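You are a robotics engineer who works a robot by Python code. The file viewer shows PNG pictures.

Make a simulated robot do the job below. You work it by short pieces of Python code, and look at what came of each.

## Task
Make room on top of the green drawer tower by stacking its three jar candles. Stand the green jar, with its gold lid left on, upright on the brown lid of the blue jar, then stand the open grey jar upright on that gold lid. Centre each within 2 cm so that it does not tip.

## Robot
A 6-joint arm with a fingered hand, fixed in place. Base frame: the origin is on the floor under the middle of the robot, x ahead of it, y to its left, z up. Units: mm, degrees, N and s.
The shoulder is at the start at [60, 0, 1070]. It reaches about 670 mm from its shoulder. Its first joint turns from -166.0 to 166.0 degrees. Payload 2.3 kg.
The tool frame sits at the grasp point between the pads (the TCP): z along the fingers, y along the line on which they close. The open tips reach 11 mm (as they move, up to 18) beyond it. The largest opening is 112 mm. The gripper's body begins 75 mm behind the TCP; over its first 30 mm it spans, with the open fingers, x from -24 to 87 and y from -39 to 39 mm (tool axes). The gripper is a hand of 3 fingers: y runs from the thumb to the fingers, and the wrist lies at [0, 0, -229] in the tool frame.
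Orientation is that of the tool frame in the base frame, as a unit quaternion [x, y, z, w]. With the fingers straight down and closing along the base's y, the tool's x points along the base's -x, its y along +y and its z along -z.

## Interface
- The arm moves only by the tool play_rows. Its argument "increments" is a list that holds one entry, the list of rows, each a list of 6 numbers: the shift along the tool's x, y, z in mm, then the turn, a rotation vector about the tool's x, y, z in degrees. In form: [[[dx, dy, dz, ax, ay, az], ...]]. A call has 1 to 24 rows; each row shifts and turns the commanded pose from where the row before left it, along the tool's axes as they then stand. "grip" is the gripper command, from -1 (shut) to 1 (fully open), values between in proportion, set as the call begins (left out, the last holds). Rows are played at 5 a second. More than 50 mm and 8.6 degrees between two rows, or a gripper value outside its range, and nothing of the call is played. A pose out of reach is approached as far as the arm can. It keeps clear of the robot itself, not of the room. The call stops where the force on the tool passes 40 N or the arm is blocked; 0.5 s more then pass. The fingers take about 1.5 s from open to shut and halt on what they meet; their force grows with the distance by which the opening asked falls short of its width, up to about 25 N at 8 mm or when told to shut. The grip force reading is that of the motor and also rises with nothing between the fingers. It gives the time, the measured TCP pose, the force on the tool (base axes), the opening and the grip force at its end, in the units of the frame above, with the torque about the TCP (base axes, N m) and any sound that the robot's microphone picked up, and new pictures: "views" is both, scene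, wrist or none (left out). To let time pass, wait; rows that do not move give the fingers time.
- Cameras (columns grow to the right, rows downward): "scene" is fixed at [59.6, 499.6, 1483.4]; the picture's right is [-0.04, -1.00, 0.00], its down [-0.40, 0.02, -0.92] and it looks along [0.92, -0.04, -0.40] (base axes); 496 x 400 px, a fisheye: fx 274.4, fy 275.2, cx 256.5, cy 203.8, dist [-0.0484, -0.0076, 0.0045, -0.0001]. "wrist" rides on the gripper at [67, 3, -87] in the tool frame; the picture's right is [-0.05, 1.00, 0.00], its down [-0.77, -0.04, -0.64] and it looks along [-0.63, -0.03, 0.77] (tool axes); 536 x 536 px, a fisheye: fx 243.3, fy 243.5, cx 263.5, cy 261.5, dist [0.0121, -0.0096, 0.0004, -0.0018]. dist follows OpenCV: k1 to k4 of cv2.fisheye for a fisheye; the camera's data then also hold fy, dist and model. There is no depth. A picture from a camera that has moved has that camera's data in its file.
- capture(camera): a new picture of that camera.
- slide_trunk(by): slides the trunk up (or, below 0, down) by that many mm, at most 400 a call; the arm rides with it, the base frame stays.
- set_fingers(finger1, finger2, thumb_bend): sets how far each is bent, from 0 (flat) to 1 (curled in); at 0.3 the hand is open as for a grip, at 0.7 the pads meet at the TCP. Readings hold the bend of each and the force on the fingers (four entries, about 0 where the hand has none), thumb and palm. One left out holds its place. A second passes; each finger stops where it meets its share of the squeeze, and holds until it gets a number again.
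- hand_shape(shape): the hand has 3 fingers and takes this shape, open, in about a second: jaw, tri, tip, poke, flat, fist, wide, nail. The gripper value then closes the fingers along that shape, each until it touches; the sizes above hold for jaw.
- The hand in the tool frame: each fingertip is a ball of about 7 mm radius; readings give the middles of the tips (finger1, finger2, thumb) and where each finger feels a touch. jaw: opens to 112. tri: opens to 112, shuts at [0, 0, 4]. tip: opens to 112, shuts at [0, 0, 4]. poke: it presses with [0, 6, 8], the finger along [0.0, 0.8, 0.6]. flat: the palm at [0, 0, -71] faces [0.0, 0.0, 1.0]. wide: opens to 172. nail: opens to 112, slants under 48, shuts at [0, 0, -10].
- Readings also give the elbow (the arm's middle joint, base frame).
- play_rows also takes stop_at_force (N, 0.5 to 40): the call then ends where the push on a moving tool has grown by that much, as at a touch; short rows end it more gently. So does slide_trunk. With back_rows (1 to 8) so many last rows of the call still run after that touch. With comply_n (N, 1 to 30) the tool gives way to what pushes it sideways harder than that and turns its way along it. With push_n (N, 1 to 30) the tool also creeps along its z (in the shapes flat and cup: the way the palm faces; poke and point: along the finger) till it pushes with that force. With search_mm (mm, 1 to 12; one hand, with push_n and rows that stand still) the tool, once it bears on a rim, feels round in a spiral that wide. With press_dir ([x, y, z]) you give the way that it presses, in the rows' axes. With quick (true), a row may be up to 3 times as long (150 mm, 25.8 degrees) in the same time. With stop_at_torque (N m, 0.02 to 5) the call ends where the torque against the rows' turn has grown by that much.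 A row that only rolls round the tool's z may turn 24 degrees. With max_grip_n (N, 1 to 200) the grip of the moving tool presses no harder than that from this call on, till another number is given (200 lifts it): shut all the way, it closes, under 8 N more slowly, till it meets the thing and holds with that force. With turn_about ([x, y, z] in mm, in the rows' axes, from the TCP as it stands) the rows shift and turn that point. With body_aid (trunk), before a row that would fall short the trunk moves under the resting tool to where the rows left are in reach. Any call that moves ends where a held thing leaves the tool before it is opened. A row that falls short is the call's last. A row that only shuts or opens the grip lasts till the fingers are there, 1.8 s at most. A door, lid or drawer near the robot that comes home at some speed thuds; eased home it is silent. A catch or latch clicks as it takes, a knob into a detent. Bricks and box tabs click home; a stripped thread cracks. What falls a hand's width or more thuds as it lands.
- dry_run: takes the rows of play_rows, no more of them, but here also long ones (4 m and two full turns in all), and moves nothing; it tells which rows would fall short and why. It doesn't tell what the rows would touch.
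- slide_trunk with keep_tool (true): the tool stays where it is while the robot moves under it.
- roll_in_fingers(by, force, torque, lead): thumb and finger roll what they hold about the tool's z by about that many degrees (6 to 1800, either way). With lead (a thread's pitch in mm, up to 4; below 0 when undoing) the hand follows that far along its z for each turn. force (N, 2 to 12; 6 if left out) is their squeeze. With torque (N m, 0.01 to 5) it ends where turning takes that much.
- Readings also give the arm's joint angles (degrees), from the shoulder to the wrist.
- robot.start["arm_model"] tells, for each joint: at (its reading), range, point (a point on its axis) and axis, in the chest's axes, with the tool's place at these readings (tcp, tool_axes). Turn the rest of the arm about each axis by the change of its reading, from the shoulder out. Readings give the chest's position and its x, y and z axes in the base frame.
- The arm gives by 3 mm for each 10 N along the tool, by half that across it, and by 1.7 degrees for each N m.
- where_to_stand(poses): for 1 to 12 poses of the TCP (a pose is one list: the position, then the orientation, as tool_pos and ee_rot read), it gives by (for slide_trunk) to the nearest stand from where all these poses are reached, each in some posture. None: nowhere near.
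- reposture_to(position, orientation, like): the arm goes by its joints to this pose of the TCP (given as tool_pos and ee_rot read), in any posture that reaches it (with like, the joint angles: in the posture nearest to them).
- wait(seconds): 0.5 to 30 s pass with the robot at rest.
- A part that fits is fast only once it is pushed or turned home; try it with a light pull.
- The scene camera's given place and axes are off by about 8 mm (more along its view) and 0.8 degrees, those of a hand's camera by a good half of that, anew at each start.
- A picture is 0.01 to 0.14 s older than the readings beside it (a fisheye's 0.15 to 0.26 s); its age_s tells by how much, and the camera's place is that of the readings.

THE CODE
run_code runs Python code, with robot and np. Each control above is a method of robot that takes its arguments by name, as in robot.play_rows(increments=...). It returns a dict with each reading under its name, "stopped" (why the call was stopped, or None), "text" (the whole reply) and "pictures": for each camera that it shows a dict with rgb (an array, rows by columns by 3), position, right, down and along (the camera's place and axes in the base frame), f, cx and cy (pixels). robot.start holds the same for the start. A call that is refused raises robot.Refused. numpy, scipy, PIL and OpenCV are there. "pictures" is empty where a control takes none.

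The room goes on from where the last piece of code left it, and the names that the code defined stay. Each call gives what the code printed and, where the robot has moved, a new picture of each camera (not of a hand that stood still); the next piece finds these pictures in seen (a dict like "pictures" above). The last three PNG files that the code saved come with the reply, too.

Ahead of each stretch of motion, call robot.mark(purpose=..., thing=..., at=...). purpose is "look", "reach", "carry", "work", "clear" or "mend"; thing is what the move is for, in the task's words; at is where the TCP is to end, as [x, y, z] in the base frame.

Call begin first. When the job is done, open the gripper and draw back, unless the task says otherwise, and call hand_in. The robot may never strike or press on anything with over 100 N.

Request:
begin()

```text
The code runs in /workdir/runs/start0.
clock: 0.0
tool_pos: [287.3, -84.3, 1113.6]
ee_rot: [0.0, 1.0, 0.0, 0.001]
wrist_force: [-0.6, 0.1, 0.7]
moment: [0.01, 0.03, 0.0]
width: 112.0
finger_force: 0.0
shape: jaw
bend: [0.3, 0.3, 0.3]
finger forces: [0.1, 0.0, 0.0, 0.0, 0.1, 0.1]
fingertips: [[10.4, 62.8, 5.5], [-9.8, 62.0, 5.2], [-0.3, -63.6, 4.4]]
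joint angles: [20.5, 1.3, 0.0, 84.9, -38.1, 115.0, -148.5]
elbow: [94.4, -10.2, 1297.5]
trunk travel left (down, up): [-425.0, 165.0]
chest position: [0.7, 0.4, 1069.9]
chest axes: [[1.0, -0.0004, 0.0008], [0.0004, 1.0, -0.0009], [-0.0008, 0.0009, 1.0]]
at 0 s; pictures: scene, wrist
```

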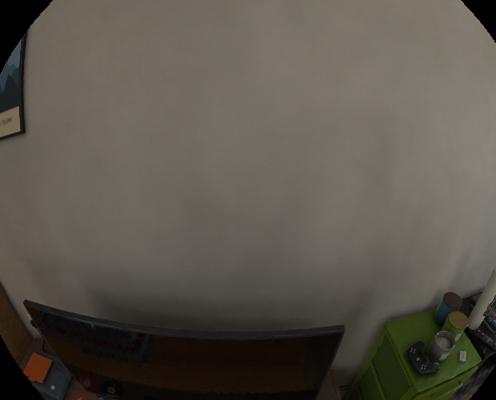

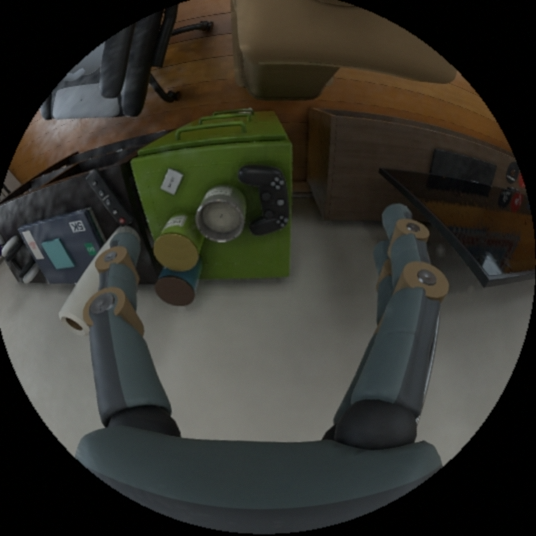

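```python
import numpy as np, cv2
from PIL import Image
st=robot.start
print(st.keys())
for k,v in st.items():
    if k not in('pictures',): print(k, v)
for c,p in st['pictures'].items():
    print(c,{k:v for k,v in p.items() if k!='rgb'})
def up(p,box,s,name,g=1.0):
    im=p['rgb'] if isinstance(p,dict) else p
    x0,y0,x1,y1=box
    a=im[y0:y1,x0:x1].astype(float)/255
    a=np.clip(a,0,1)**g
    a=cv2.resize(a,None,fx=s,fy=s,interpolation=cv2.INTER_CUBIC)
    Image.fromarray((np.clip(a,0,1)*255).astype(np.uint8)).save(name)
up(st['pictures']['scene'],(366,260,496,400),7,'s.png',0.6)
up(st['pictures']['wrist'],(110,100,320,330),5,'w.png',0.7)
```

```text
dict_keys(['stopped', 'text', 'clock', 'tool_pos', 'ee_rot', 'wrist_force', 'moment', 'width', 'finger_force', 'shape', 'bend', 'finger forces', 'fingertips', 'joint angles', 'elbow', 'trunk travel left (down, up)', 'chest position', 'chest axes', 'pictures', 'arm_model'])
stopped None
text clock: 0.0
tool_pos: [287.3, -84.3, 1113.6]
ee_rot: [0.0, 1.0, 0.0, 0.001]
wrist_force: [-0.6, 0.1, 0.7]
moment: [0.01, 0.03, 0.0]
width: 112.0
finger_force: 0.0
shape: jaw
bend: [0.3, 0.3, 0.3]
finger forces: [0.1, 0.0, 0.0, 0.0, 0.1, 0.1]
fingertips: [[10.4, 62.8, 5.5], [-9.8, 62.0, 5.2], [-0.3, -63.6, 4.4]]
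joint angles: [20.5, 1.3, 0.0, 84.9, -38.1, 115.0, -148.5]
elbow: [94.4, -10.2, 1297.5]
trunk travel left (down, up): [-425.0, 165.0]
chest position: [0.7, 0.4, 1069.9]
chest axes: [[1.0, -0.0004, 0.0008], [0.0004, 1.0, -0.0009], [-0.0008, 0.0009, 1.0]]
clock 0.0
tool_pos [287.3, -84.3, 1113.6]
ee_rot [0.0, 1.0, 0.0, 0.001]
wrist_force [-0.6, 0.1, 0.7]
moment [0.01, 0.03, 0.0]
width 112.0
finger_force 0.0
shape jaw
bend [0.3, 0.3, 0.3]
finger forces [0.1, 0.0, 0.0, 0.0, 0.1, 0.1]
fingertips [[10.4, 62.8, 5.5], [-9.8, 62.0, 5.2], [-0.3, -63.6, 4.4]]
joint angles [20.5, 1.3, 0.0, 84.9, -38.1, 115.0, -148.5]
elbow [94.4, -10.2, 1297.5]
trunk travel left (down, up) [-425.0, 165.0]
chest position [0.7, 0.4, 1069.9]
chest axes [[1.0, -0.0004, 0.0008], [0.0004, 1.0, -0.0009], [-0.0008, 0.0009, 1.0]]
arm_model {'at': [20.47, 1.28, 0.0, 84.91, -38.11, 114.96, -148.53], 'range': [[-164.0, 164.0], [-84.0, 118.0], [0.0, 0.0], [2.0, 147.0], [-164.0, 164.0], [-164.0, 164.0], [-172.0, 172.0]], 'point': [[60.7, -0.8, -141.2], [60.8, -1.0, 0.1], [62.3, -1.6, 68.7], [93.9, -13.5, 228.1], [155.2, -36.4, 262.4], [289.5, -86.5, 271.8], [289.4, -86.4, 201.8]], 'axis': [[-0.0008, 0.0009, -1.0], [0.3496, 0.9369, 0.0006], [0.0, 0.0, 0.0], [0.3496, 0.9369, 0.0006], [0.9349, -0.3489, 0.0654], [0.7387, 0.4519, -0.5001], [-0.0005, 0.0009, -1.0]], 'slides': [False, False, False, False, False, False, False], 'tcp': [289.4, -86.3, 43.1], 'tool_axes': [[-1.0, 0.0008, 0.0005], [0.0008, 1.0, 0.0009], [-0.0005, 0.0009, -1.0]]}
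scene {'position': array([  59.6,  499.6, 1483.4]), 'right': array([-0.0384, -0.9993,  0.    ]), 'down': array([-0.3951,  0.0152, -0.9185]), 'along': array([ 0.9178, -0.0353, -0.3954]), 'f': 274.4, 'cx': 256.5, 'cy': 203.8, 'fy': 275.2, 'dist': array([-0.0484, -0.0076,  0.0045, -0.0001]), 'model': 'fisheye', 'age_s': 0.214}
wrist {'position': array([ 221.1,  -81. , 1201.4]), 'right': array([ 4.900e-02,  9.988e-01, -2.000e-04]), 'down': array([ 0.7704, -0.0376,  0.6365]), 'along': array([ 0.6357, -0.0314, -0.7713]), 'f': 243.3, 'cx': 263.5, 'cy': 261.5, 'fy': 243.5, 'dist': array([ 0.0121, -0.0096,  0.0004, -0.0018]), 'model': 'fisheye', 'age_s': 0.226}
at 0 s; pictures: s.png, w.png
```

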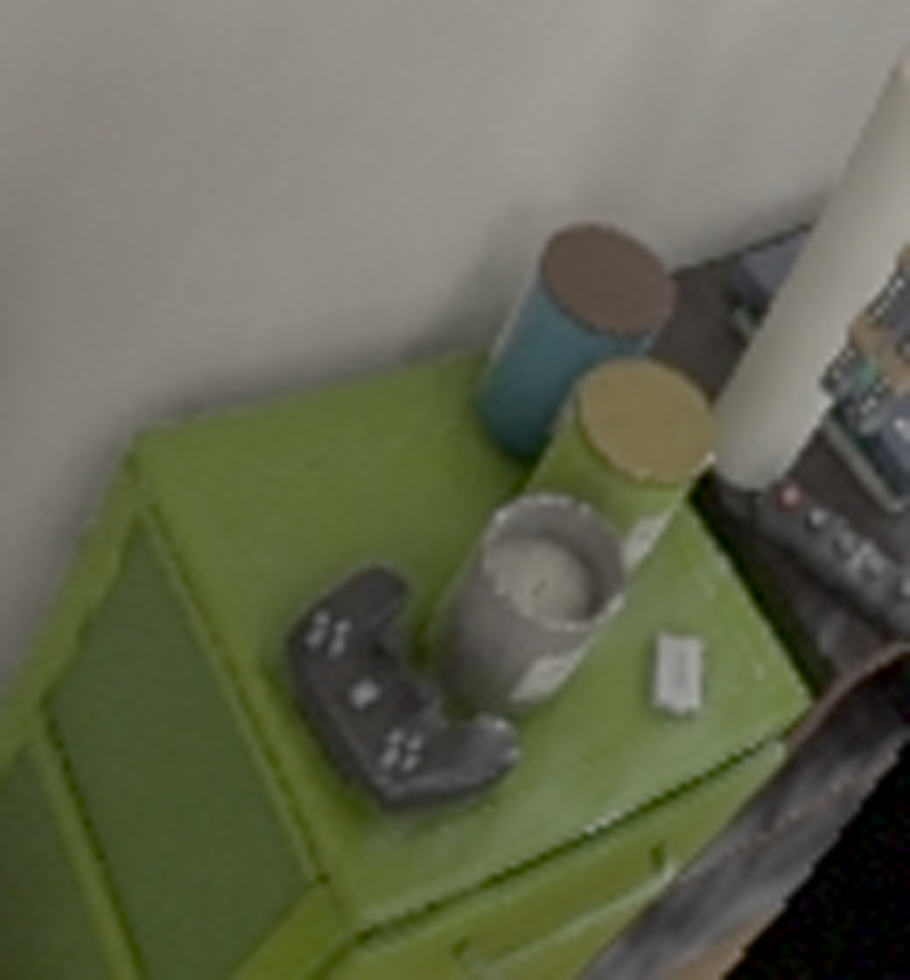

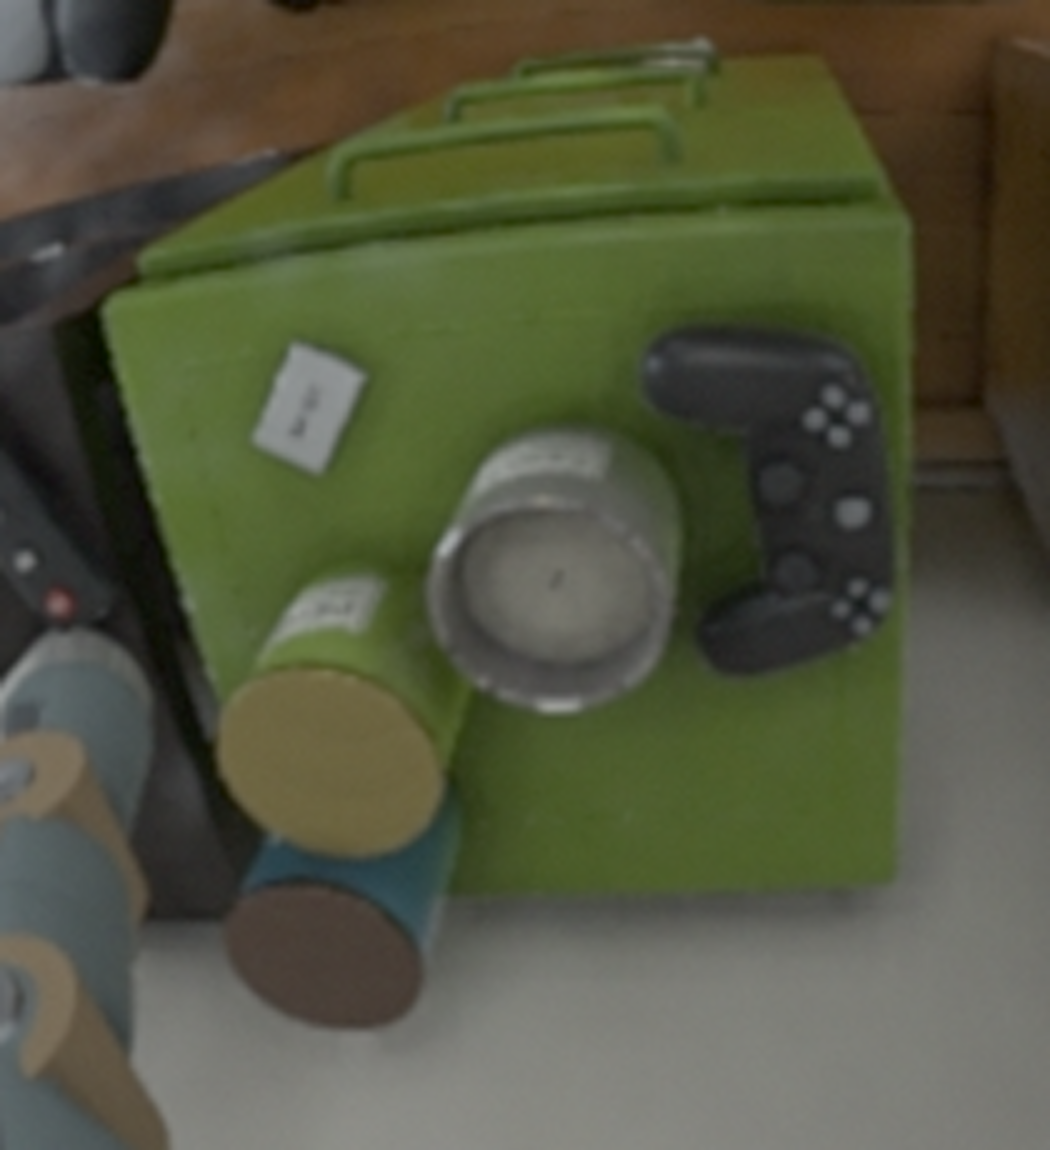

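```python
from scipy.spatial.transform import Rotation as Rot
from scipy.optimize import least_squares
def Kof(p): return np.array([[p['f'],0,p['cx']],[0,p['fy'],p['cy']],[0,0,1.]])
def Rof(p):
    R=np.array([p['right'],p['down'],p['along']]).T
    u,s,vt=np.linalg.svd(R); return u@vt
def ray(p,uv):
    x=(uv[0]-p['cx'])/p['f']; y=(uv[1]-p['cy'])/p['fy']
    td=np.hypot(x,y); t=td; k=p['dist']
    for i in range(30):
        f=t*(1+k[0]*t**2+k[1]*t**4+k[2]*t**6+k[3]*t**8)-td
        d=1+3*k[0]*t**2+5*k[1]*t**4+7*k[2]*t**6+9*k[3]*t**8
        t-=f/d
    v=np.array([np.sin(t)*x/td,np.sin(t)*y/td,np.cos(t)])
    return Rof(p)@v
def proj(p,X):
    X=np.atleast_2d(X).astype(float)
    v=(X-p['position'])@Rof(p)
    r=np.hypot(v[:,0],v[:,1]); t=np.arctan2(r,v[:,2]); k=p['dist']
    td=t*(1+k[0]*t**2+k[1]*t**4+k[2]*t**6+k[3]*t**8)
    return np.c_[p['cx']+p['f']*td*v[:,0]/r, p['cy']+p['fy']*td*v[:,1]/r]
def tri(obs):
    A=np.zeros((3,3));b=np.zeros(3)
    for p,uv in obs:
        d=ray(p,uv);M=np.eye(3)-np.outer(d,d);A+=M;b+=M@p['position']
    X=np.linalg.solve(A,b)
    return X,[np.linalg.norm(np.cross(X-p['position'],ray(p,uv))) for p,uv in obs]
def un(uv,o,s): return ((uv[0]+.5)/s-.5+o[0],(uv[1]+.5)/s-.5+o[1])
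def onz(p,uv,z):
    d=ray(p,uv); return p['position']+d*(z-p['position'][2])/d[2]
S0=st['pictures']['scene'];W0=st['pictures']['wrist']
F={'brown':((606,279),(324,954)),'gold':((645,421),(331,761)),'grey':((552,560),(552,603)),'white':((679,675),(309,408)),
'FL':((350,925),(908,212)),'BL':((135,437),(897,882)),'FR':((812,703),(106,305)),'home':((363,693),(852,513)),'wick':((541,586),(557,577))}
for k,(a,b) in F.items():
    X,e=tri([(S0,un(a,(366,260),7)),(W0,un(b,(110,100),5))]); print(k,X.round(1),np.round(e,1))
up(W0,(0,130,200,360),5,'w.png',0.7)
up(S0,(396,220,496,380),6,'s.png',0.6)
```

```text
brown [ 637.3 -326.6  796.1] [1. 1.]
gold [ 530.7 -295.2  781.2] [1.1 1.1]
grey [ 464.9 -181.9  773.1] [3.4 3.4]
white [ 396.  -298.9  694.5] [3.2 3.2]
FL [331.  -28.4 692.9] [5.1 5.1]
BL [689.8 -31.8 698.7] [1.7 1.7]
FR [ 333.1 -393.7  685.3] [5. 5.]
home [444.9 -57.5 741.2] [2. 2.]
wick [ 461.3 -181.8  756.3] [2.9 2.9]
at 0 s; pictures: w.png, s.png
```

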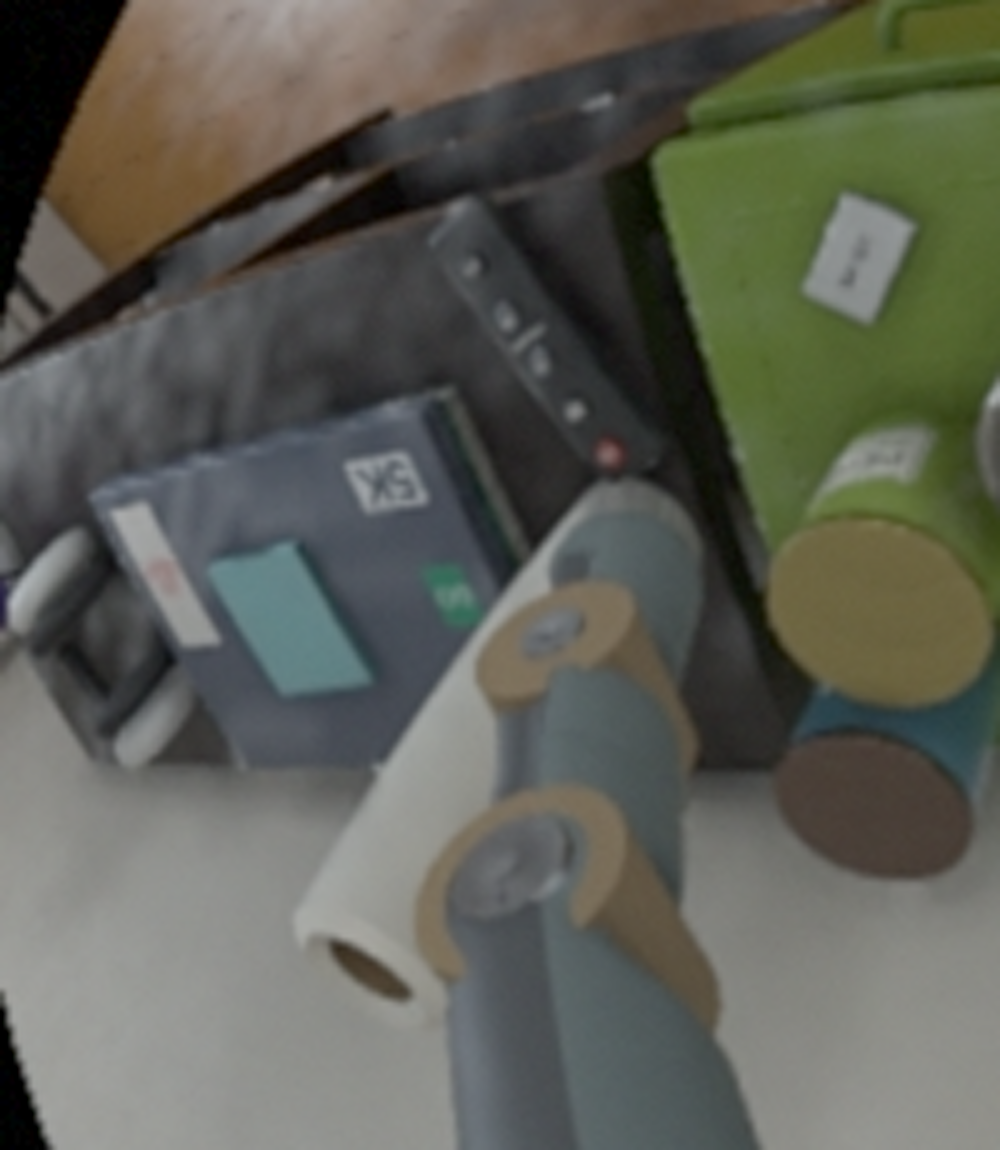

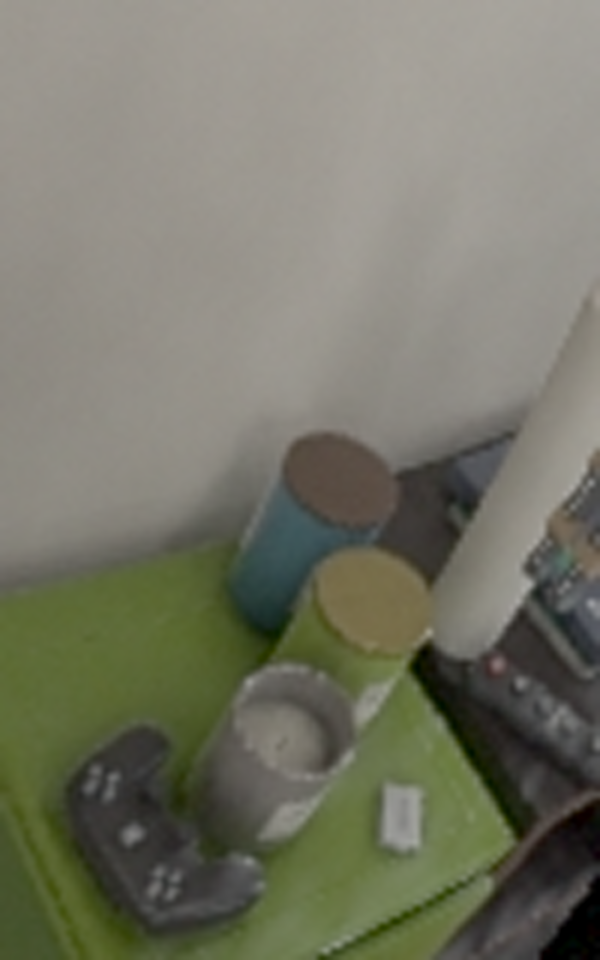

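```python
def wpx(a): return un(a,(110,100),5)
def fitc(P):
    P=np.array(P)[:,:2]; A=np.c_[2*P,np.ones(len(P))]; s=np.linalg.lstsq(A,(P**2).sum(1),rcond=None)[0]
    return s[:2].round(1), round(2*np.sqrt(s[2]+s[0]**2+s[1]**2),1)
for n,pts,z in [('gold',[(219,745),(300,667),(400,697),(444,780),(360,856),(260,825)],781),('brown',[(226,930),(290,882),(380,905),(423,975),(350,1027),(255,990)],796),('grey',[(428,595),(470,520),(545,495),(630,520),(678,600),(640,680),(555,712),(465,678)],773)]:
    print(n,fitc([onz(W0,wpx(a),z) for a in pts]))
# paper roll
print('roll base',tri([(S0,un((470,635),(396,220),6)),(W0,un((625,525),(0,130),5))]))
d=ray(W0,un((372,968),(0,130),5)); print('roll top ray',[ (W0['position']+d*t).round() for t in (500,550,600,650,700)])
print('red',tri([(S0,un((496,664),(396,220),6)),(W0,un((609,455),(0,130),5))]))
# hand geometry
T0p=np.array(st['tool_pos']);R0=Rot.from_quat(st['ee_rot']).as_matrix()
for n,uv,x in [('th j1',(104,302),10),('th j2',(111,257),9),('th tip',(126,238),0),('f j1',(425,278),20),('f j2',(412,229),19),('f tip',(396,216),10),('th base',(135,420),5),('f base',(375,415),12)]:
    o=R0.T@(W0['position']-T0p); d=R0.T@ray(W0,uv); print(n,(o+d*(x-o[0])/d[0]).round(1))
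am=st['arm_model']
AP=np.array(am['point']);AA=np.array(am['axis']);AQ=np.array(am['at']);IDX=[0,1,3,4,5,6]
RNG=np.array(am['range'])
def fk(q,chest=np.array([0.7,0.4,1069.9]),full=False):
    R=np.eye(3);t=np.zeros(3);pts=[]
    for i in IDX:
        pts.append(R@AP[i]+t+chest)
        Ri=Rot.from_rotvec(AA[i]/np.linalg.norm(AA[i])*np.radians(q[i]-AQ[i])).as_matrix()
        t=R@(AP[i]-Ri@AP[i])+t; R=R@Ri
    p=R@np.array(am['tcp'])+t+chest; Rt=R@np.array(am['tool_axes']).T
    return (p,Rt,pts) if full else (p,Rt)
print(fk(AQ))
def ori(yaw,tilt,roll=0):
    # z: heading yaw, tilted down; x up
    y,t=np.radians([yaw,tilt]); z=np.array([np.cos(y)*np.cos(t),np.sin(y)*np.cos(t),-np.sin(t)])
    x=np.array([np.cos(y)*np.sin(t),np.sin(y)*np.sin(t),np.cos(t)])
    return np.array([x,np.cross(z,x),z]).T@Rot.from_euler('z',roll,degrees=True).as_matrix()
def quat(R): return Rot.from_matrix(R).as_quat().tolist()
for tilt in (0,10,15,20,25,30):
    print(tilt,robot.where_to_stand(poses=[[637-7,-327+4,850]+quat(ori(-29.5,tilt))])['text'])
```

```text
gold (array([ 532.9, -297. ]), np.float64(109.9))
brown (array([ 641.9, -328.5]), np.float64(107.2))
grey (array([ 463.6, -182.5]), np.float64(103.3))
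roll base (array([ 543.65078443, -506.29338523,  660.22625527]), [np.float64(0.8510399826712659), np.float64(0.8510399826712793)])
roll top ray [array([ 509., -442., 1009.]), array([ 537., -478.,  990.]), array([ 566., -514.,  971.]), array([ 595., -550.,  951.]), array([ 624., -586.,  932.])]
red (array([ 488.61697157, -481.20127777,  683.83192643]), [np.float64(3.0922811059451045), np.float64(3.092281105945126)])
th j1 [ 10.  -57.5 -39.4]
th j2 [  9.  -70.2 -11. ]
th tip [  0.  -80.7  19. ]
f j1 [ 20.   50.  -42.6]
f j2 [ 19.   61.  -13.6]
f tip [10.  68.8 13.2]
th base [  5.  -33.4 -76.9]
f base [ 12.   25.1 -76.6]
(array([ 290.1,  -85.9, 1113. ]), array([[-1.e+00,  8.e-04, -5.e-04],
       [ 8.e-04,  1.e+00,  9.e-04],
       [ 5.e-04,  9.e-04, -1.e+00]]))
0 by: None
10 by: None
15 by: None
20 by: None
25 by: None
30 by: None
at 0 s; pictures: scene, wrist
```

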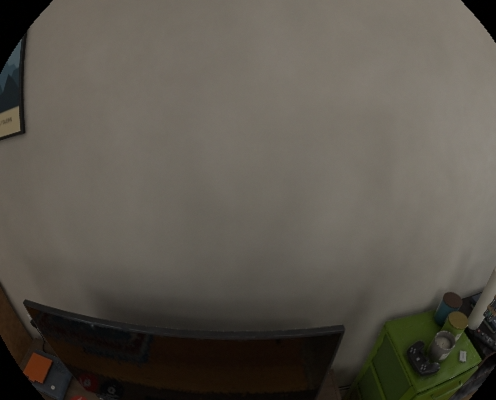

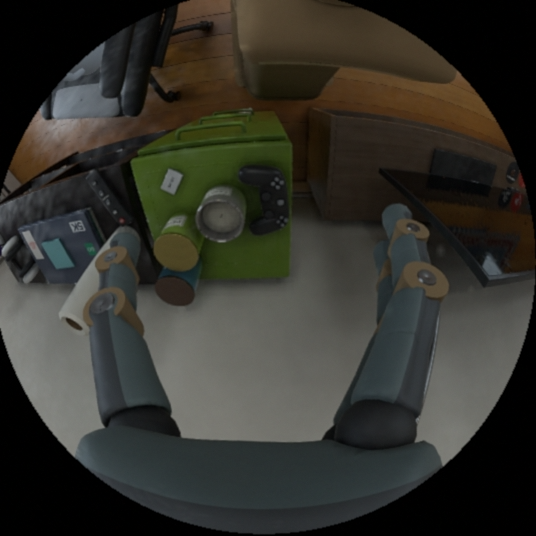

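```python
import time
def wts(p,R):
    r=robot.where_to_stand(poses=[list(map(float,p))+quat(R)]); return r.get('by')
r=robot.where_to_stand(poses=[[500,-250,850]+quat(ori(-29.5,10))]);print(r.keys(),r['text'])
u=np.array([np.cos(np.radians(-29.5)),np.sin(np.radians(-29.5)),0])
for roll in (0,180,90):
  for tilt in (0,10,20,30):
    out=[]
    for D in (600,620,630,640,650,660):
        out.append((D,wts(np.array([60.7,0,850])+u*D,ori(-29.5,tilt,roll))))
    print(roll,tilt,out)
```

```text
dict_keys(['stopped', 'text', 'by', 'pictures']) by: 0.0
0 0 [(600, -200.0), (620, -200.0), (630, -200.0), (640, -200.0), (650, None), (660, None)]
0 10 [(600, -200.0), (620, -200.0), (630, -200.0), (640, -200.0), (650, None), (660, None)]
0 20 [(600, -100.0), (620, -100.0), (630, -100.0), (640, None), (650, None), (660, None)]
0 30 [(600, -100.0), (620, None), (630, None), (640, None), (650, None), (660, None)]
180 0 [(600, -200.0), (620, -200.0), (630, -200.0), (640, -200.0), (650, None), (660, None)]
180 10 [(600, -200.0), (620, -200.0), (630, -200.0), (640, -200.0), (650, None), (660, None)]
180 20 [(600, -100.0), (620, -100.0), (630, -100.0), (640, None), (650, None), (660, None)]
180 30 [(600, -100.0), (620, None), (630, None), (640, None), (650, None), (660, None)]
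90 0 [(600, -200.0), (620, -200.0), (630, -200.0), (640, -200.0), (650, None), (660, None)]
90 10 [(600, -200.0), (620, -200.0), (630, -200.0), (640, -200.0), (650, None), (660, None)]
90 20 [(600, -100.0), (620, -100.0), (630, -100.0), (640, None), (650, None), (660, None)]
90 30 [(600, -100.0), (620, None), (630, None), (640, None), (650, None), (660, None)]
at 0 s; pictures: scene, wrist
```

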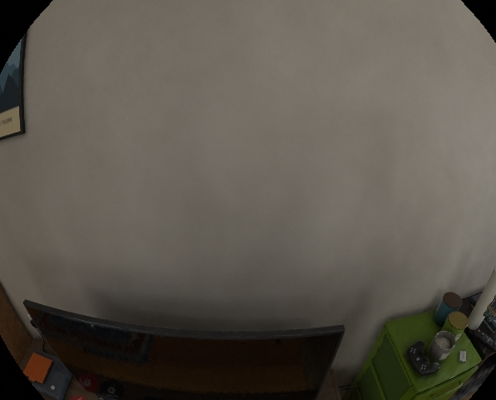

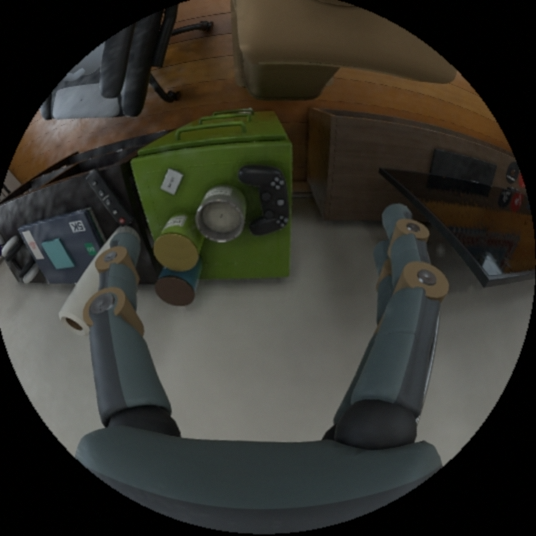

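```python
from scipy.spatial.transform import Slerp
def rows_from(poses,p0,R0):
    rows=[];p,R=np.array(p0,float),R0
    for pn,Rn in poses:
        rows.append([*(R.T@(np.array(pn)-p)),*np.degrees(Rot.from_matrix(R.T@Rn).as_rotvec())]); p,R=np.array(pn,float),Rn
    return [[float(v) for v in r] for r in rows]
def interp(p0,R0,p1,R1,n):
    s=Slerp([0,1],Rot.from_matrix([R0,R1])); return [(np.array(p0)+(np.array(p1)-np.array(p0))*t,s(t).as_matrix()) for t in np.linspace(0,1,n+1)[1:]]
for roll in (180,):
  P=interp(T0p,R0,np.array([60.7,0,1070])+u*580,ori(-29.5,0,roll),8)+[(np.array([60.7,0,1070])+u*D,ori(-29.5,0,roll)) for D in (600,620,640,645,650,655,660,665,670,675,680)]
  r=robot.dry_run(increments=[rows_from(P,T0p,R0)]);print(r['text'])
```

```text
would fall short: row 6, 7, 8, 9, 10, 11, 12, 13, 14, 15, 16, 17, 18, 19 (row 6: joint 6 at its end (1 is at the shoulder); short by 39.0 mm and 11.0 degrees; no clear posture reaches the last pose from here; with body_aid the robot looks for a place from which the rows are in reach)
fingertips at the last pose, as now bent (base frame): [[688.0, -285.0, 1059.0], [688.0, -285.0, 1079.0], [626.0, -393.0, 1069.0]]
at 0 s; pictures: scene, wrist
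```

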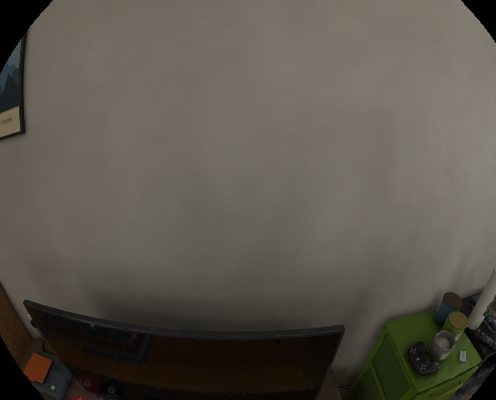

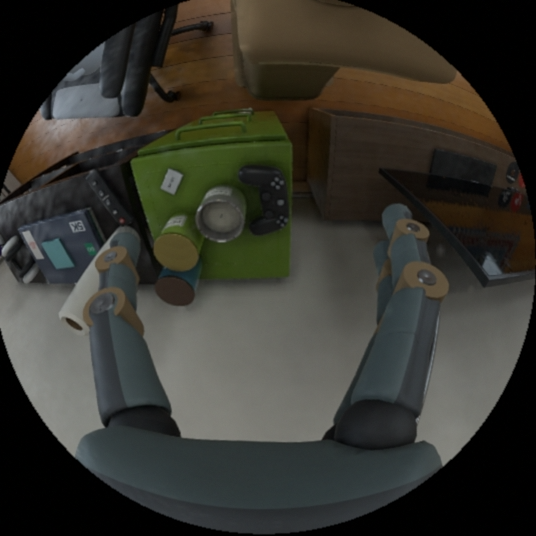

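```python
def ik(p,R,q0,chest=np.array([0.7,0.4,1069.9])):
    q0=np.array(q0,float)
    def f(x):
        q=q0.copy();q[IDX]=x;pp,RR=fk(q,chest)
        return np.r_[pp-p,np.degrees(Rot.from_matrix(R.T@RR).as_rotvec())*4,(x-q0[IDX])*0.003]
    s=least_squares(f,np.clip(q0[IDX],RNG[IDX,0]+.01,RNG[IDX,1]-.01),bounds=(RNG[IDX,0],RNG[IDX,1]))
    q=q0.copy();q[IDX]=s.x;return q,np.linalg.norm(s.fun[:6])
q1,e=ik(np.array([60.7,0,1070])+u*580,ori(-29.5,0),[29.5,30,0,80,0,-30,90]);print(q1.round(1),e)
P=[fk(AQ+(q1-AQ)*t) for t in np.linspace(0,1,13)[1:]]+[(np.array([60.7,0,1070])+u*D,ori(-29.5,0)) for D in (600,620,640,645,650,655,660,665,670,675,680)]
r=robot.dry_run(increments=[rows_from(P,T0p,R0)]);print(r['text'])
for D in (640,650,660,665,670,675):
    q,e=ik(np.array([60.7,0,1070])+u*D,ori(-29.5,0),q1);print(D,q.round(1),round(e,1))
```

```text
[ 29.5  46.2   0.   91.5  14.8 -55.7 104.8] 0.00022378905125049932
would fall short: row 22, 23 (row 22: the arm is stretched; short by 5.0 mm and 0.0 degrees; no clear posture reaches the last pose from here; with body_aid the robot looks for a place from which the rows are in reach)
fingertips at the last pose, as now bent (base frame): [[627.0, -392.0, 1079.0], [627.0, -392.0, 1059.0], [688.0, -283.0, 1069.0]]
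640 [ 29.5  60.9   0.   60.5   9.4 -36.5  99.3] 0.0
650 [ 29.5  64.4   0.   53.2   8.2 -32.   98.1] 0.0
660 [ 29.5  68.7   0.   44.1   6.8 -26.5  96.7] 0.0
665 [ 29.5  71.5   0.   38.3   5.8 -23.   95.8] 0.0
670 [ 29.5  75.3   0.   30.4   4.6 -18.2  94.5] 0.0
675 [29.5 82.4  0.  15.6  2.4 -9.3 92.2] 1.3
at 0 s; pictures: scene, wrist
```

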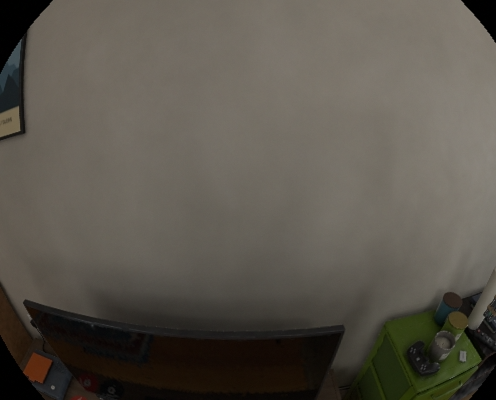

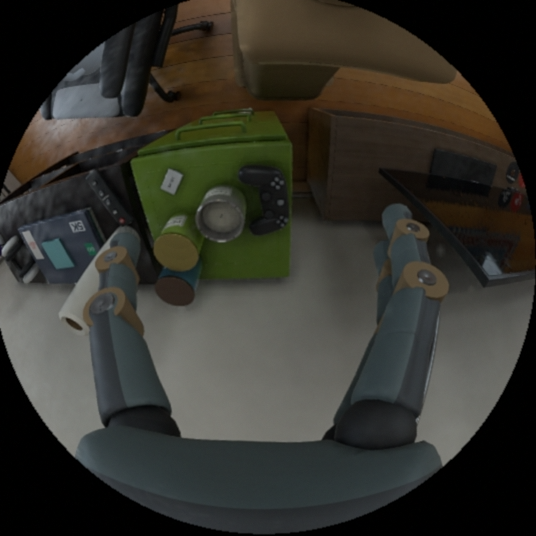

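```python
CH=np.array([0.7,0.4,1069.9])
def ch(z): return np.array([0.7,0.4,z])
G=np.array([531,-295,745.])
for yaw in (0,5,10,13,16):
    for sz in (820,860,900):
        q,e=ik(G,ori(yaw,8),[50,80,0,60,40,-50,90],ch(sz));print(yaw,sz,q.round(),round(e,1))
pA=np.array([455,-310,1100.]);RA=ori(10,8)
qA,e=ik(pA,RA,[55,50,0,80,-30,-70,120]);print(qA.round(1),e)
for t in np.linspace(0,1,11):
    p,R,pts=fk(AQ+(qA-AQ)*t,full=True);print(round(t,1),p.round(),R[:,2].round(2),'el',pts[2].round(),'wr',pts[4].round())
```

```text
0 820 [ 50.  60.   0.  76. -47. -67. 148.] 0.0
0 860 [ 50.  68.   0.  72. -44. -70. 144.] 0.0
0 900 [ 50.  76.   0.  66. -42. -71. 142.] 0.0
5 820 [ 52.  64.   0.  67. -54. -71. 156.] 0.0
5 860 [ 52.  71.   0.  63. -51. -72. 153.] 0.0
5 900 [ 52.  80.   0.  56. -50. -73. 151.] 0.0
10 820 [ 54.  69.   0.  56. -60. -75. 166.] 0.0
10 860 [ 54.  77.   0.  51. -58. -76. 163.] 0.0
10 900 [ 54.  87.   0.  41. -58. -76. 163.] 0.0
13 820 [ 54.  73.   0.  48. -63. -78. 172.] 0.9
13 860 [ 54.  82.   0.  40. -62. -79. 171.] 0.0
13 900 [ 54.  93.   0.  28. -63. -78. 172.] 1.3
16 820 [ 54.  73.   0.  47. -63. -80. 172.] 9.2
16 860 [ 55.  82.   0.  39. -63. -81. 172.] 7.3
16 900 [ 54.  92.   0.  29. -63. -80. 172.] 9.5
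[ 63.6  44.7   0.   76.9 -62.4 -84.1 172. ] 9.624810447201337
0.0 [ 290.  -86. 1113.] [-0.  0. -1.] el [  95.  -13. 1298.] wr [ 290.  -86. 1342.]
0.1 [ 320. -171. 1106.] [ 0.09 -0.26 -0.96] el [ 109.  -23. 1295.] wr [ 301. -111. 1325.]
0.2 [ 349. -248. 1112.] [ 0.18 -0.48 -0.86] el [ 122.  -34. 1290.] wr [ 308. -138. 1308.]
0.3 [ 378. -312. 1126.] [ 0.29 -0.64 -0.71] el [ 133.  -48. 1284.] wr [ 311. -165. 1289.]
0.4 [ 407. -359. 1144.] [ 0.42 -0.73 -0.54] el [ 142.  -63. 1277.] wr [ 311. -193. 1268.]
0.5 [ 434. -388. 1158.] [ 0.56 -0.73 -0.39] el [ 149.  -79. 1269.] wr [ 306. -221. 1247.]
0.6 [ 459. -399. 1164.] [ 0.7  -0.66 -0.26] el [ 153.  -96. 1259.] wr [ 298. -248. 1224.]
0.7 [ 477. -394. 1161.] [ 0.84 -0.52 -0.17] el [ 154. -113. 1249.] wr [ 286. -274. 1201.]
0.8 [ 484. -374. 1147.] [ 0.94 -0.33 -0.13] el [ 153. -131. 1237.] wr [ 270. -298. 1176.]
0.9 [ 477. -343. 1125.] [ 0.99 -0.1  -0.11] el [ 149. -148. 1225.] wr [ 251. -320. 1151.]
1.0 [ 454. -306. 1097.] [ 0.98  0.14 -0.13] el [ 143. -164. 1211.] wr [ 230. -339. 1126.]
at 0 s; pictures: none, as the robot has not moved
```

```python
for yaw in (0,10,16):
    for sz in (820,860):
        q,e=ik(G,ori(yaw,8),[50,80,0,60,80,70,-50],ch(sz));print(yaw,sz,q.round(),round(e,1))
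print('place')
for z,sz in ((851,820),(851,860),(940,860),(940,900),(940,940)):
  for yaw in (-29.5,-24,-18):
    q,e=ik(np.array([633,-325,z]),ori(yaw,8),[30,75,0,30,100,20,-50],ch(sz));print(z,yaw,sz,q.round(),round(e,1))
print('grey')
for yaw in (-24,-10,5):
    q,e=ik(np.array([465,-182,745]),ori(yaw,8),[30,60,0,130,130,100,-110],ch(880));print(yaw,q.round(),round(e,1))
pA=np.array([455,-310,1100.]);RA=ori(10,8)
qA,e=ik(pA,RA,[55,50,0,80,80,70,-50]);print(qA.round(1),e)
for t in np.linspace(0,1,11):
    p,R,pts=fk(AQ+(qA-AQ)*t,full=True);print(round(t,1),p.round(),R[:,2].round(2),R[:,0].round(2),'el',pts[2].round(),'wr',pts[4].round())
```

```text
0 820 [ 50.  60.   0.  76.  97.  67. -69.] 0.0
0 860 [ 50.  68.   0.  72.  98.  70. -74.] 0.0
10 820 [ 54.  69.   0.  56.  78.  75. -56.] 0.0
10 860 [ 54.  77.   0.  51.  79.  76. -59.] 0.0
16 820 [ 55.  80.   0.  33.  66.  82. -45.] 0.0
16 860 [ 55.  93.   0.  16.  65.  82. -41.] 0.5
place
851 -29.5 820 [ 30.  64.   0.  37. 164.   3. -76.] 1.8
851 -24 820 [ 33.  64.   0.  36. 103.  10. -20.] 0.0
851 -18 820 [36. 69.  0. 26. 75. 20.  3.] 0.0
851 -29.5 860 [ 31.  67.   0.  41. 164.  12. -80.] 5.7
851 -24 860 [ 33.  67.   0.  41. 137.  15. -56.] 0.0
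851 -18 860 [ 36.  71.   0.  34. 104.  21. -28.] 0.0
940 -29.5 860 [ 29.  61.   0.  31. 164.  -6. -71.] 6.6
940 -24 860 [32. 68.  0. 16. 26. 19. 54.] 2.4
940 -18 860 [35. 68.  0. 16. 45. 25. 32.] 7.0
940 -29.5 900 [ 30.  63.   0.  36. 164.   1. -75.] 0.6
940 -24 900 [33. 64.  0. 34. 89. 10. -5.] 0.0
940 -18 900 [36. 71.  0. 21. 64. 22. 14.] 0.0
940 -29.5 940 [ 30.  66.   0.  41. 164.  10. -79.] 5.0
940 -24 940 [ 33.  66.   0.  41. 132.  14. -51.] 0.0
940 -18 940 [ 36.  70.   0.  33.  99.  21. -23.] 0.0
grey
-24 [  24.   54.    0.  130.  147.  105. -123.] 0.0
-10 [  38.   54.    0.  127.  121.  100. -121.] 0.0
5 [  49.   56.    0.  115.   98.   92. -110.] 0.0
[ 64.   46.9   0.   71.   65.5  85.7 -51.7] 0.00014580788635046803
0.0 [ 290.  -86. 1113.] [-0.  0. -1.] [-1.  0.  0.] el [  95.  -13. 1298.] wr [ 290.  -86. 1342.]
0.1 [ 312.  -78. 1101.] [ 0.05  0.15 -0.99] [-0.98  0.21 -0.01] el [ 110.  -23. 1294.] wr [ 301. -112. 1327.]
0.2 [ 335.  -74. 1092.] [ 0.12  0.28 -0.95] [-0.9   0.43  0.02] el [ 124.  -35. 1290.] wr [ 309. -139. 1310.]
0.3 [ 360.  -76. 1088.] [ 0.21  0.4  -0.89] [-0.78  0.62  0.1 ] el [ 135.  -49. 1283.] wr [ 313. -167. 1292.]
0.4 [ 385.  -84. 1086.] [ 0.32  0.49 -0.81] [-0.62  0.76  0.21] el [ 144.  -65. 1275.] wr [ 313. -196. 1272.]
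0.5 [ 410. -101. 1088.] [ 0.44  0.54 -0.72] [-0.42  0.83  0.36] el [ 151.  -82. 1266.] wr [ 309. -225. 1252.]
0.6 [ 432. -127. 1091.] [ 0.57  0.55 -0.61] [-0.23  0.82  0.53] el [ 155. -100. 1256.] wr [ 301. -253. 1230.]
0.7 [ 449. -162. 1095.] [ 0.7   0.52 -0.49] [-0.05  0.72  0.69] el [ 156. -117. 1245.] wr [ 289. -280. 1207.]
0.8 [ 460. -205. 1099.] [ 0.82  0.44 -0.37] [0.08 0.54 0.84] el [ 155. -135. 1232.] wr [ 273. -306. 1182.]
0.9 [ 463. -255. 1101.] [ 0.91  0.32 -0.25] [0.15 0.3  0.94] el [ 151. -153. 1219.] wr [ 254. -329. 1158.]
1.0 [ 455. -310. 1100.] [ 0.98  0.17 -0.14] [0.14 0.02 0.99] el [ 144. -169. 1204.] wr [ 232. -349. 1132.]
at 0 s; pictures: none, as the robot has not moved
```

```python
robot.mark(purpose="reach",thing="green jar",at=[455,-310,1100])
r=robot.reposture_to(position=pA.tolist(),orientation=quat(RA),like=qA.tolist());print(r['text'])
rA=r
```

```text
clock: 3.0
tool_pos: [455.3, -310.2, 1099.9]
ee_rot: [0.752, 0.068, 0.653, -0.056]
wrist_force: [0.7, 0.3, -0.2]
moment: [0.0, -0.01, -0.01]
width: 112.0
finger_force: 0.1
shape: jaw
bend: [0.3, 0.3, 0.3]
finger forces: [0.1, 0.0, 0.0, 0.0, 0.0, 0.0]
fingertips: [[9.5, 62.9, 3.9], [-9.7, 63.2, 4.2], [0.2, -64.0, 2.5]]
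joint angles: [63.6, 47.4, 0.0, 70.1, 65.4, 85.4, -51.5]
elbow: [144.5, -167.7, 1203.4]
trunk travel left (down, up): [-425.0, 165.0]
chest position: [-0.6, 0.6, 1068.8]
chest axes: [[1.0, 0.0, 0.0006], [0.0, 1.0, 0.0], [-0.0006, 0.0, 1.0]]
at 3 s; pictures: scene, wrist
```

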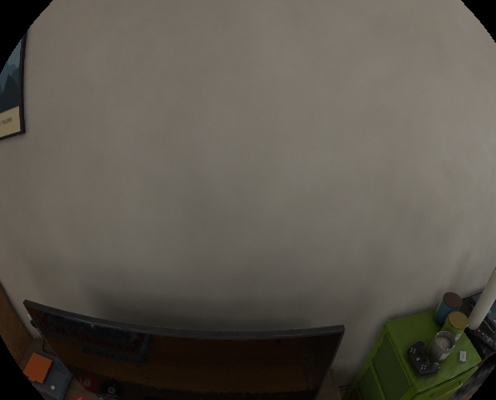

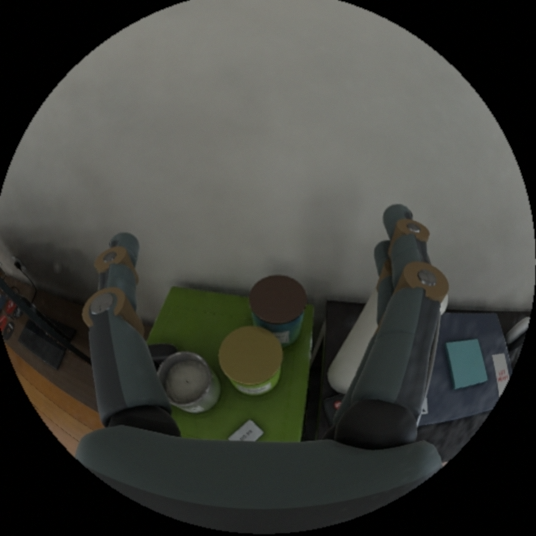

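```python
W1=robot.capture(camera='wrist')['pictures']['wrist']
print({k:v for k,v in W1.items() if k!='rgb'})
up(W1,(140,260,340,450),5,'w.png',0.6)
```

```text
{'position': array([ 380.7, -325.3, 1178.6]), 'right': array([ 0.1692, -0.9847, -0.0408]), 'down': array([-0.731 , -0.0976, -0.6754]), 'along': array([ 0.6611,  0.144 , -0.7363]), 'f': 243.3, 'cx': 263.5, 'cy': 261.5, 'fy': 243.5, 'dist': array([ 0.0121, -0.0096,  0.0004, -0.0018]), 'model': 'fisheye', 'age_s': 0.213}
at 3 s; pictures: w.png
```

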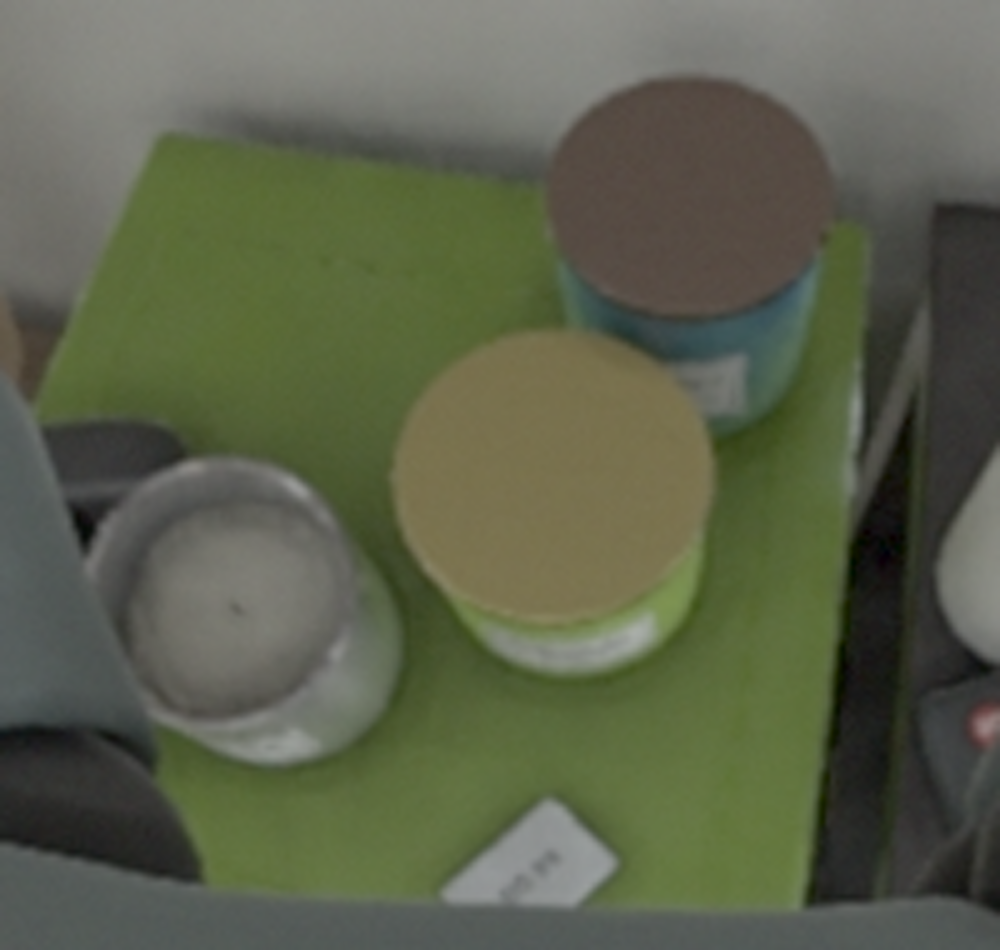

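```python
def w1(a): return un(a,(140,260),5)
E={'gold':[(W0,[wpx(a) for a in [(219,745),(300,667),(400,697),(444,780),(360,856),(260,825)]]),(W1,[w1(a) for a in [(392,480),(440,377),(555,329),(665,372),(715,478),(670,570),(555,616),(440,578)]])],
'brown':[(W0,[wpx(a) for a in [(226,930),(290,882),(380,905),(423,975),(350,1027),(255,990)]]),(W1,[w1(a) for a in [(548,190),(590,112),(690,76),(790,112),(834,200),(790,280),(690,316),(590,280)]])],
'grey':[(W0,[wpx(a) for a in [(428,595),(470,520),(545,495),(630,520),(678,600),(640,680),(555,712),(465,678)]]),(W1,[w1(a) for a in [(85,570),(130,490),(220,456),(315,495),(358,590),(320,685),(225,732)]])]}
def cres(c,obs):
    out=[]
    for p,uvs in obs:
        for uv in uvs:
            X=onz(p,uv,c[2]); out.append(np.hypot(*(X[:2]-c[:2]))-c[3])
    return np.array(out)
for k,obs in E.items():
    s=least_squares(cres,[500,-300,780,50],args=(obs,));print(k,s.x.round(1),s.fun.round(1))
print('BL',tri([(W0,wpx((897,882))),(W1,w1((162,134)))]))
print('wick',tri([(W0,wpx((557,577))),(W1,w1((237,608)))]))
print('card',tri([(W0,wpx((319,474))),(W1,w1((550,798)))]),tri([(W0,wpx((253,436))),(W1,w1((619,863)))]))
print('red',tri([(W0,un((609,455),(0,130),5)),(W1,w1((987,724)))]))
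```

```text
gold [ 504.5 -269.9  826.9   48.7] [ 4.7  5.3  2.6 -4.3 -6.1  1.6  1.7  2.9  3.6  0.6 -0.8 -3.9 -5.5 -2.4]
brown [ 604.1 -298.6  839.    48.4] [ 5.4  5.9  3.2 -6.3 -6.9  1.   1.4  4.1  5.2  1.5 -2.  -5.3 -4.5 -2.6]
grey [ 444.8 -170.8  812.8   47.3] [ 2.7  2.9  2.8  1.9 -1.7 -6.7 -3.7  0.6 -0.3  4.   4.7  2.2 -0.  -3.6
 -5.8]
BL (array([666.9255132 , -33.42240671, 731.30942453]), [np.float64(4.202907951216831), np.float64(4.202907951216738)])
wick (array([ 445.90120751, -172.24620179,  788.71898685]), [np.float64(5.17640916604656), np.float64(5.1764091660465)])
card (array([ 411.5933986 , -279.70929951,  740.26773582]), [np.float64(4.515586468248493), np.float64(4.515586468248534)]) (array([ 392.0945663 , -306.84209728,  736.96846958]), [np.float64(5.332266280104418), np.float64(5.332266280104328)])
red (array([ 452.51070865, -422.08940943,  756.29093881]), [np.float64(4.93434789430534), np.float64(4.934347894305188)])
at 3 s; pictures: none, as the robot has not moved
```

```python
def spx(a): return un(a,(366,260),7)
E['gold'].append((S0,[spx(a) for a in [(579,400),(600,367),(640,359),(690,385),(714,440),(695,478),(660,485),(605,455)]]))
E['brown'].append((S0,[spx(a) for a in [(540,265),(556,233),(595,225),(650,250),(674,297),(655,330),(620,334),(565,310)]]))
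E['grey'].append((S0,[spx(a) for a in [(482,545),(500,508),(545,494),(600,520),(625,575),(605,615),(565,628),(505,597)]]))
PTS={'BL':[(W0,wpx((897,882))),(W1,w1((162,134))),(S0,spx((135,437)))],
'wick':[(W0,wpx((557,577))),(W1,w1((237,608))),(S0,spx((541,586)))],
'c1':[(W0,wpx((319,474))),(W1,w1((550,798))),(S0,spx((657,633)))],
'c2':[(W0,wpx((253,436))),(W1,w1((619,863))),(S0,spx((700,638)))],
'red':[(W0,un((609,455),(0,130),5)),(W1,w1((987,724))),(S0,un((496,664),(396,220),6))],
'FL':[(W0,wpx((908,212))),(S0,spx((350,925)))],
'FR':[(W0,wpx((106,305))),(S0,spx((812,703)))],
'home':[(W0,wpx((852,513))),(S0,spx((363,693)))],
'BR':[(W1,w1((868,227)))]}
def corr(p,x):
    e=x[:6] if p['f']<250 else x[6:12]
    R=Rof(p);R2=R@Rot.from_rotvec(np.radians(e[3:6])).as_matrix()
    q=dict(p);q['position']=p['position']+R@e[:3];q['right'],q['down'],q['along']=R2.T;return q
def ba(E,PTS,top=('BL','FL','FR','BR'),x0=None,verbose=True,extra=None):
    ek=list(E);pk=list(PTS)
    init=[0]*12+[720]
    for k in ek: init+=list(least_squares(cres,[500,-300,800,50],args=(E[k],)).x)
    for k in pk: init+=list(tri(PTS[k])[0] if len(PTS[k])>1 else onz(*PTS[k][0],720))
    def f(x):
        cache={}
        def C(p):
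            if id(p) not in cache: cache[id(p)]=corr(p,x)
            return cache[id(p)]
        out=list(x[:3]/3)+list(x[3:6]/.35)+list(x[6:9]/np.array([6,6,10]))+list(x[9:12]/.6)
        i=13
        for k in ek:
            c=x[i:i+4];i+=4
            for p,uvs in E[k]:
                q=C(p);th=np.linspace(0,2*np.pi,181)
                cur=proj(q,np.c_[c[0]+c[3]*np.cos(th),c[1]+c[3]*np.sin(th),0*th+c[2]])
                a=cur[:-1];d=cur[1:]-a;uvs=np.array(uvs)
                w=uvs[:,None]-a[None];t=np.clip((w*d).sum(2)/(d*d).sum(1),0,1)
                dd=np.linalg.norm(w-t[...,None]*d,axis=2);j=dd.argmin(1);n=np.arange(len(uvs))
                sg=(w[n,j,0]*d[j,1]-w[n,j,1]*d[j,0])/np.linalg.norm(d[j],axis=1)
                out+=list(sg/(0.6*max(1,np.sqrt(len(uvs)/10))))
        for k in pk:
            X=x[i:i+3];i+=3
            for p,uv in PTS[k]: out+=list((proj(C(p),X)[0]-uv)/.7)
            if k in top: out.append((X[2]-x[12])/1)
        if extra: out+=list(extra(x,C))
        return np.array(out)
    s=least_squares(f,np.array(init,float),loss='soft_l1',f_scale=2)
    sd=np.sqrt(np.diag(np.linalg.pinv(s.jac.T@s.jac)));x=s.x;res={};i=13
    print('rms',np.sqrt((s.fun**2).mean()).round(2),'wrist',x[:6].round(2),'scene',x[6:12].round(2),'top',x[12].round(1),sd[12].round(1))
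    for k in ek: res[k]=x[i:i+4];print(k,x[i:i+4].round(1),sd[i:i+4].round(1));i+=4
    for k in pk: res[k]=x[i:i+3];print(k,x[i:i+3].round(1));i+=3
    return x,res
X,RES=ba(E,PTS)
```

```text
rms 0.55 wrist [ 1.15  3.47  0.83 -0.03  0.42  0.08] scene [ 0.09 -3.4  -8.57  0.08  0.17 -0.32] top 717.5 5.7
gold [ 507.3 -271.4  821.6   48.8] [3.1 0.9 4.6 0.6]
brown [ 607.9 -300.5  834.2   48.4] [4.3 1.  4.9 0.7]
grey [ 449.9 -170.9  804.7   47.4] [2.5 1.  4.4 0.5]
BL [677.8 -28.9 717.6]
wick [ 449.5 -171.8  782.5]
c1 [ 414.6 -280.4  732.9]
c2 [ 394.9 -307.5  731.9]
red [ 455.5 -424.   750. ]
FL [324.9 -26.5 717.2]
FR [ 326.1 -371.4  717.6]
home [436.1 -54.1 763.4]
BR [ 675.6 -372.6  717.5]
at 3 s; pictures: none, as the robot has not moved
```

```python
robot.mark(purpose="reach",thing="green jar",at=[455,-310,930])
r=robot.slide_trunk(by=-170);print(r['text'])
W2=robot.capture(camera='wrist')['pictures']['wrist']
up(W2,(60,190,400,460),3,'w.png',0.6)
```

```text
clock: 5.7
tool_pos: [454.8, -311.0, 929.9]
ee_rot: [0.751, 0.066, 0.654, -0.058]
wrist_force: [0.1, 0.4, 0.2]
moment: [-0.03, 0.03, -0.01]
width: 112.0
finger_force: 0.1
shape: jaw
bend: [0.3, 0.3, 0.3]
finger forces: [0.1, 0.1, 0.0, 0.0, 0.0, 0.0]
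fingertips: [[9.5, 62.9, 3.9], [-9.7, 63.2, 4.2], [0.2, -64.0, 2.5]]
joint angles: [63.7, 47.5, 0.0, 70.1, 65.5, 85.6, -51.3]
elbow: [144.5, -167.5, 1032.7]
trunk travel left (down, up): [-255.0, 335.0]
chest position: [-0.9, -1.0, 901.2]
chest axes: [[1.0, 0.0, 0.0007], [0.0, 1.0, 0.0], [-0.0007, 0.0, 1.0]]
at 6 s; pictures: scene, wrist, w.png
```

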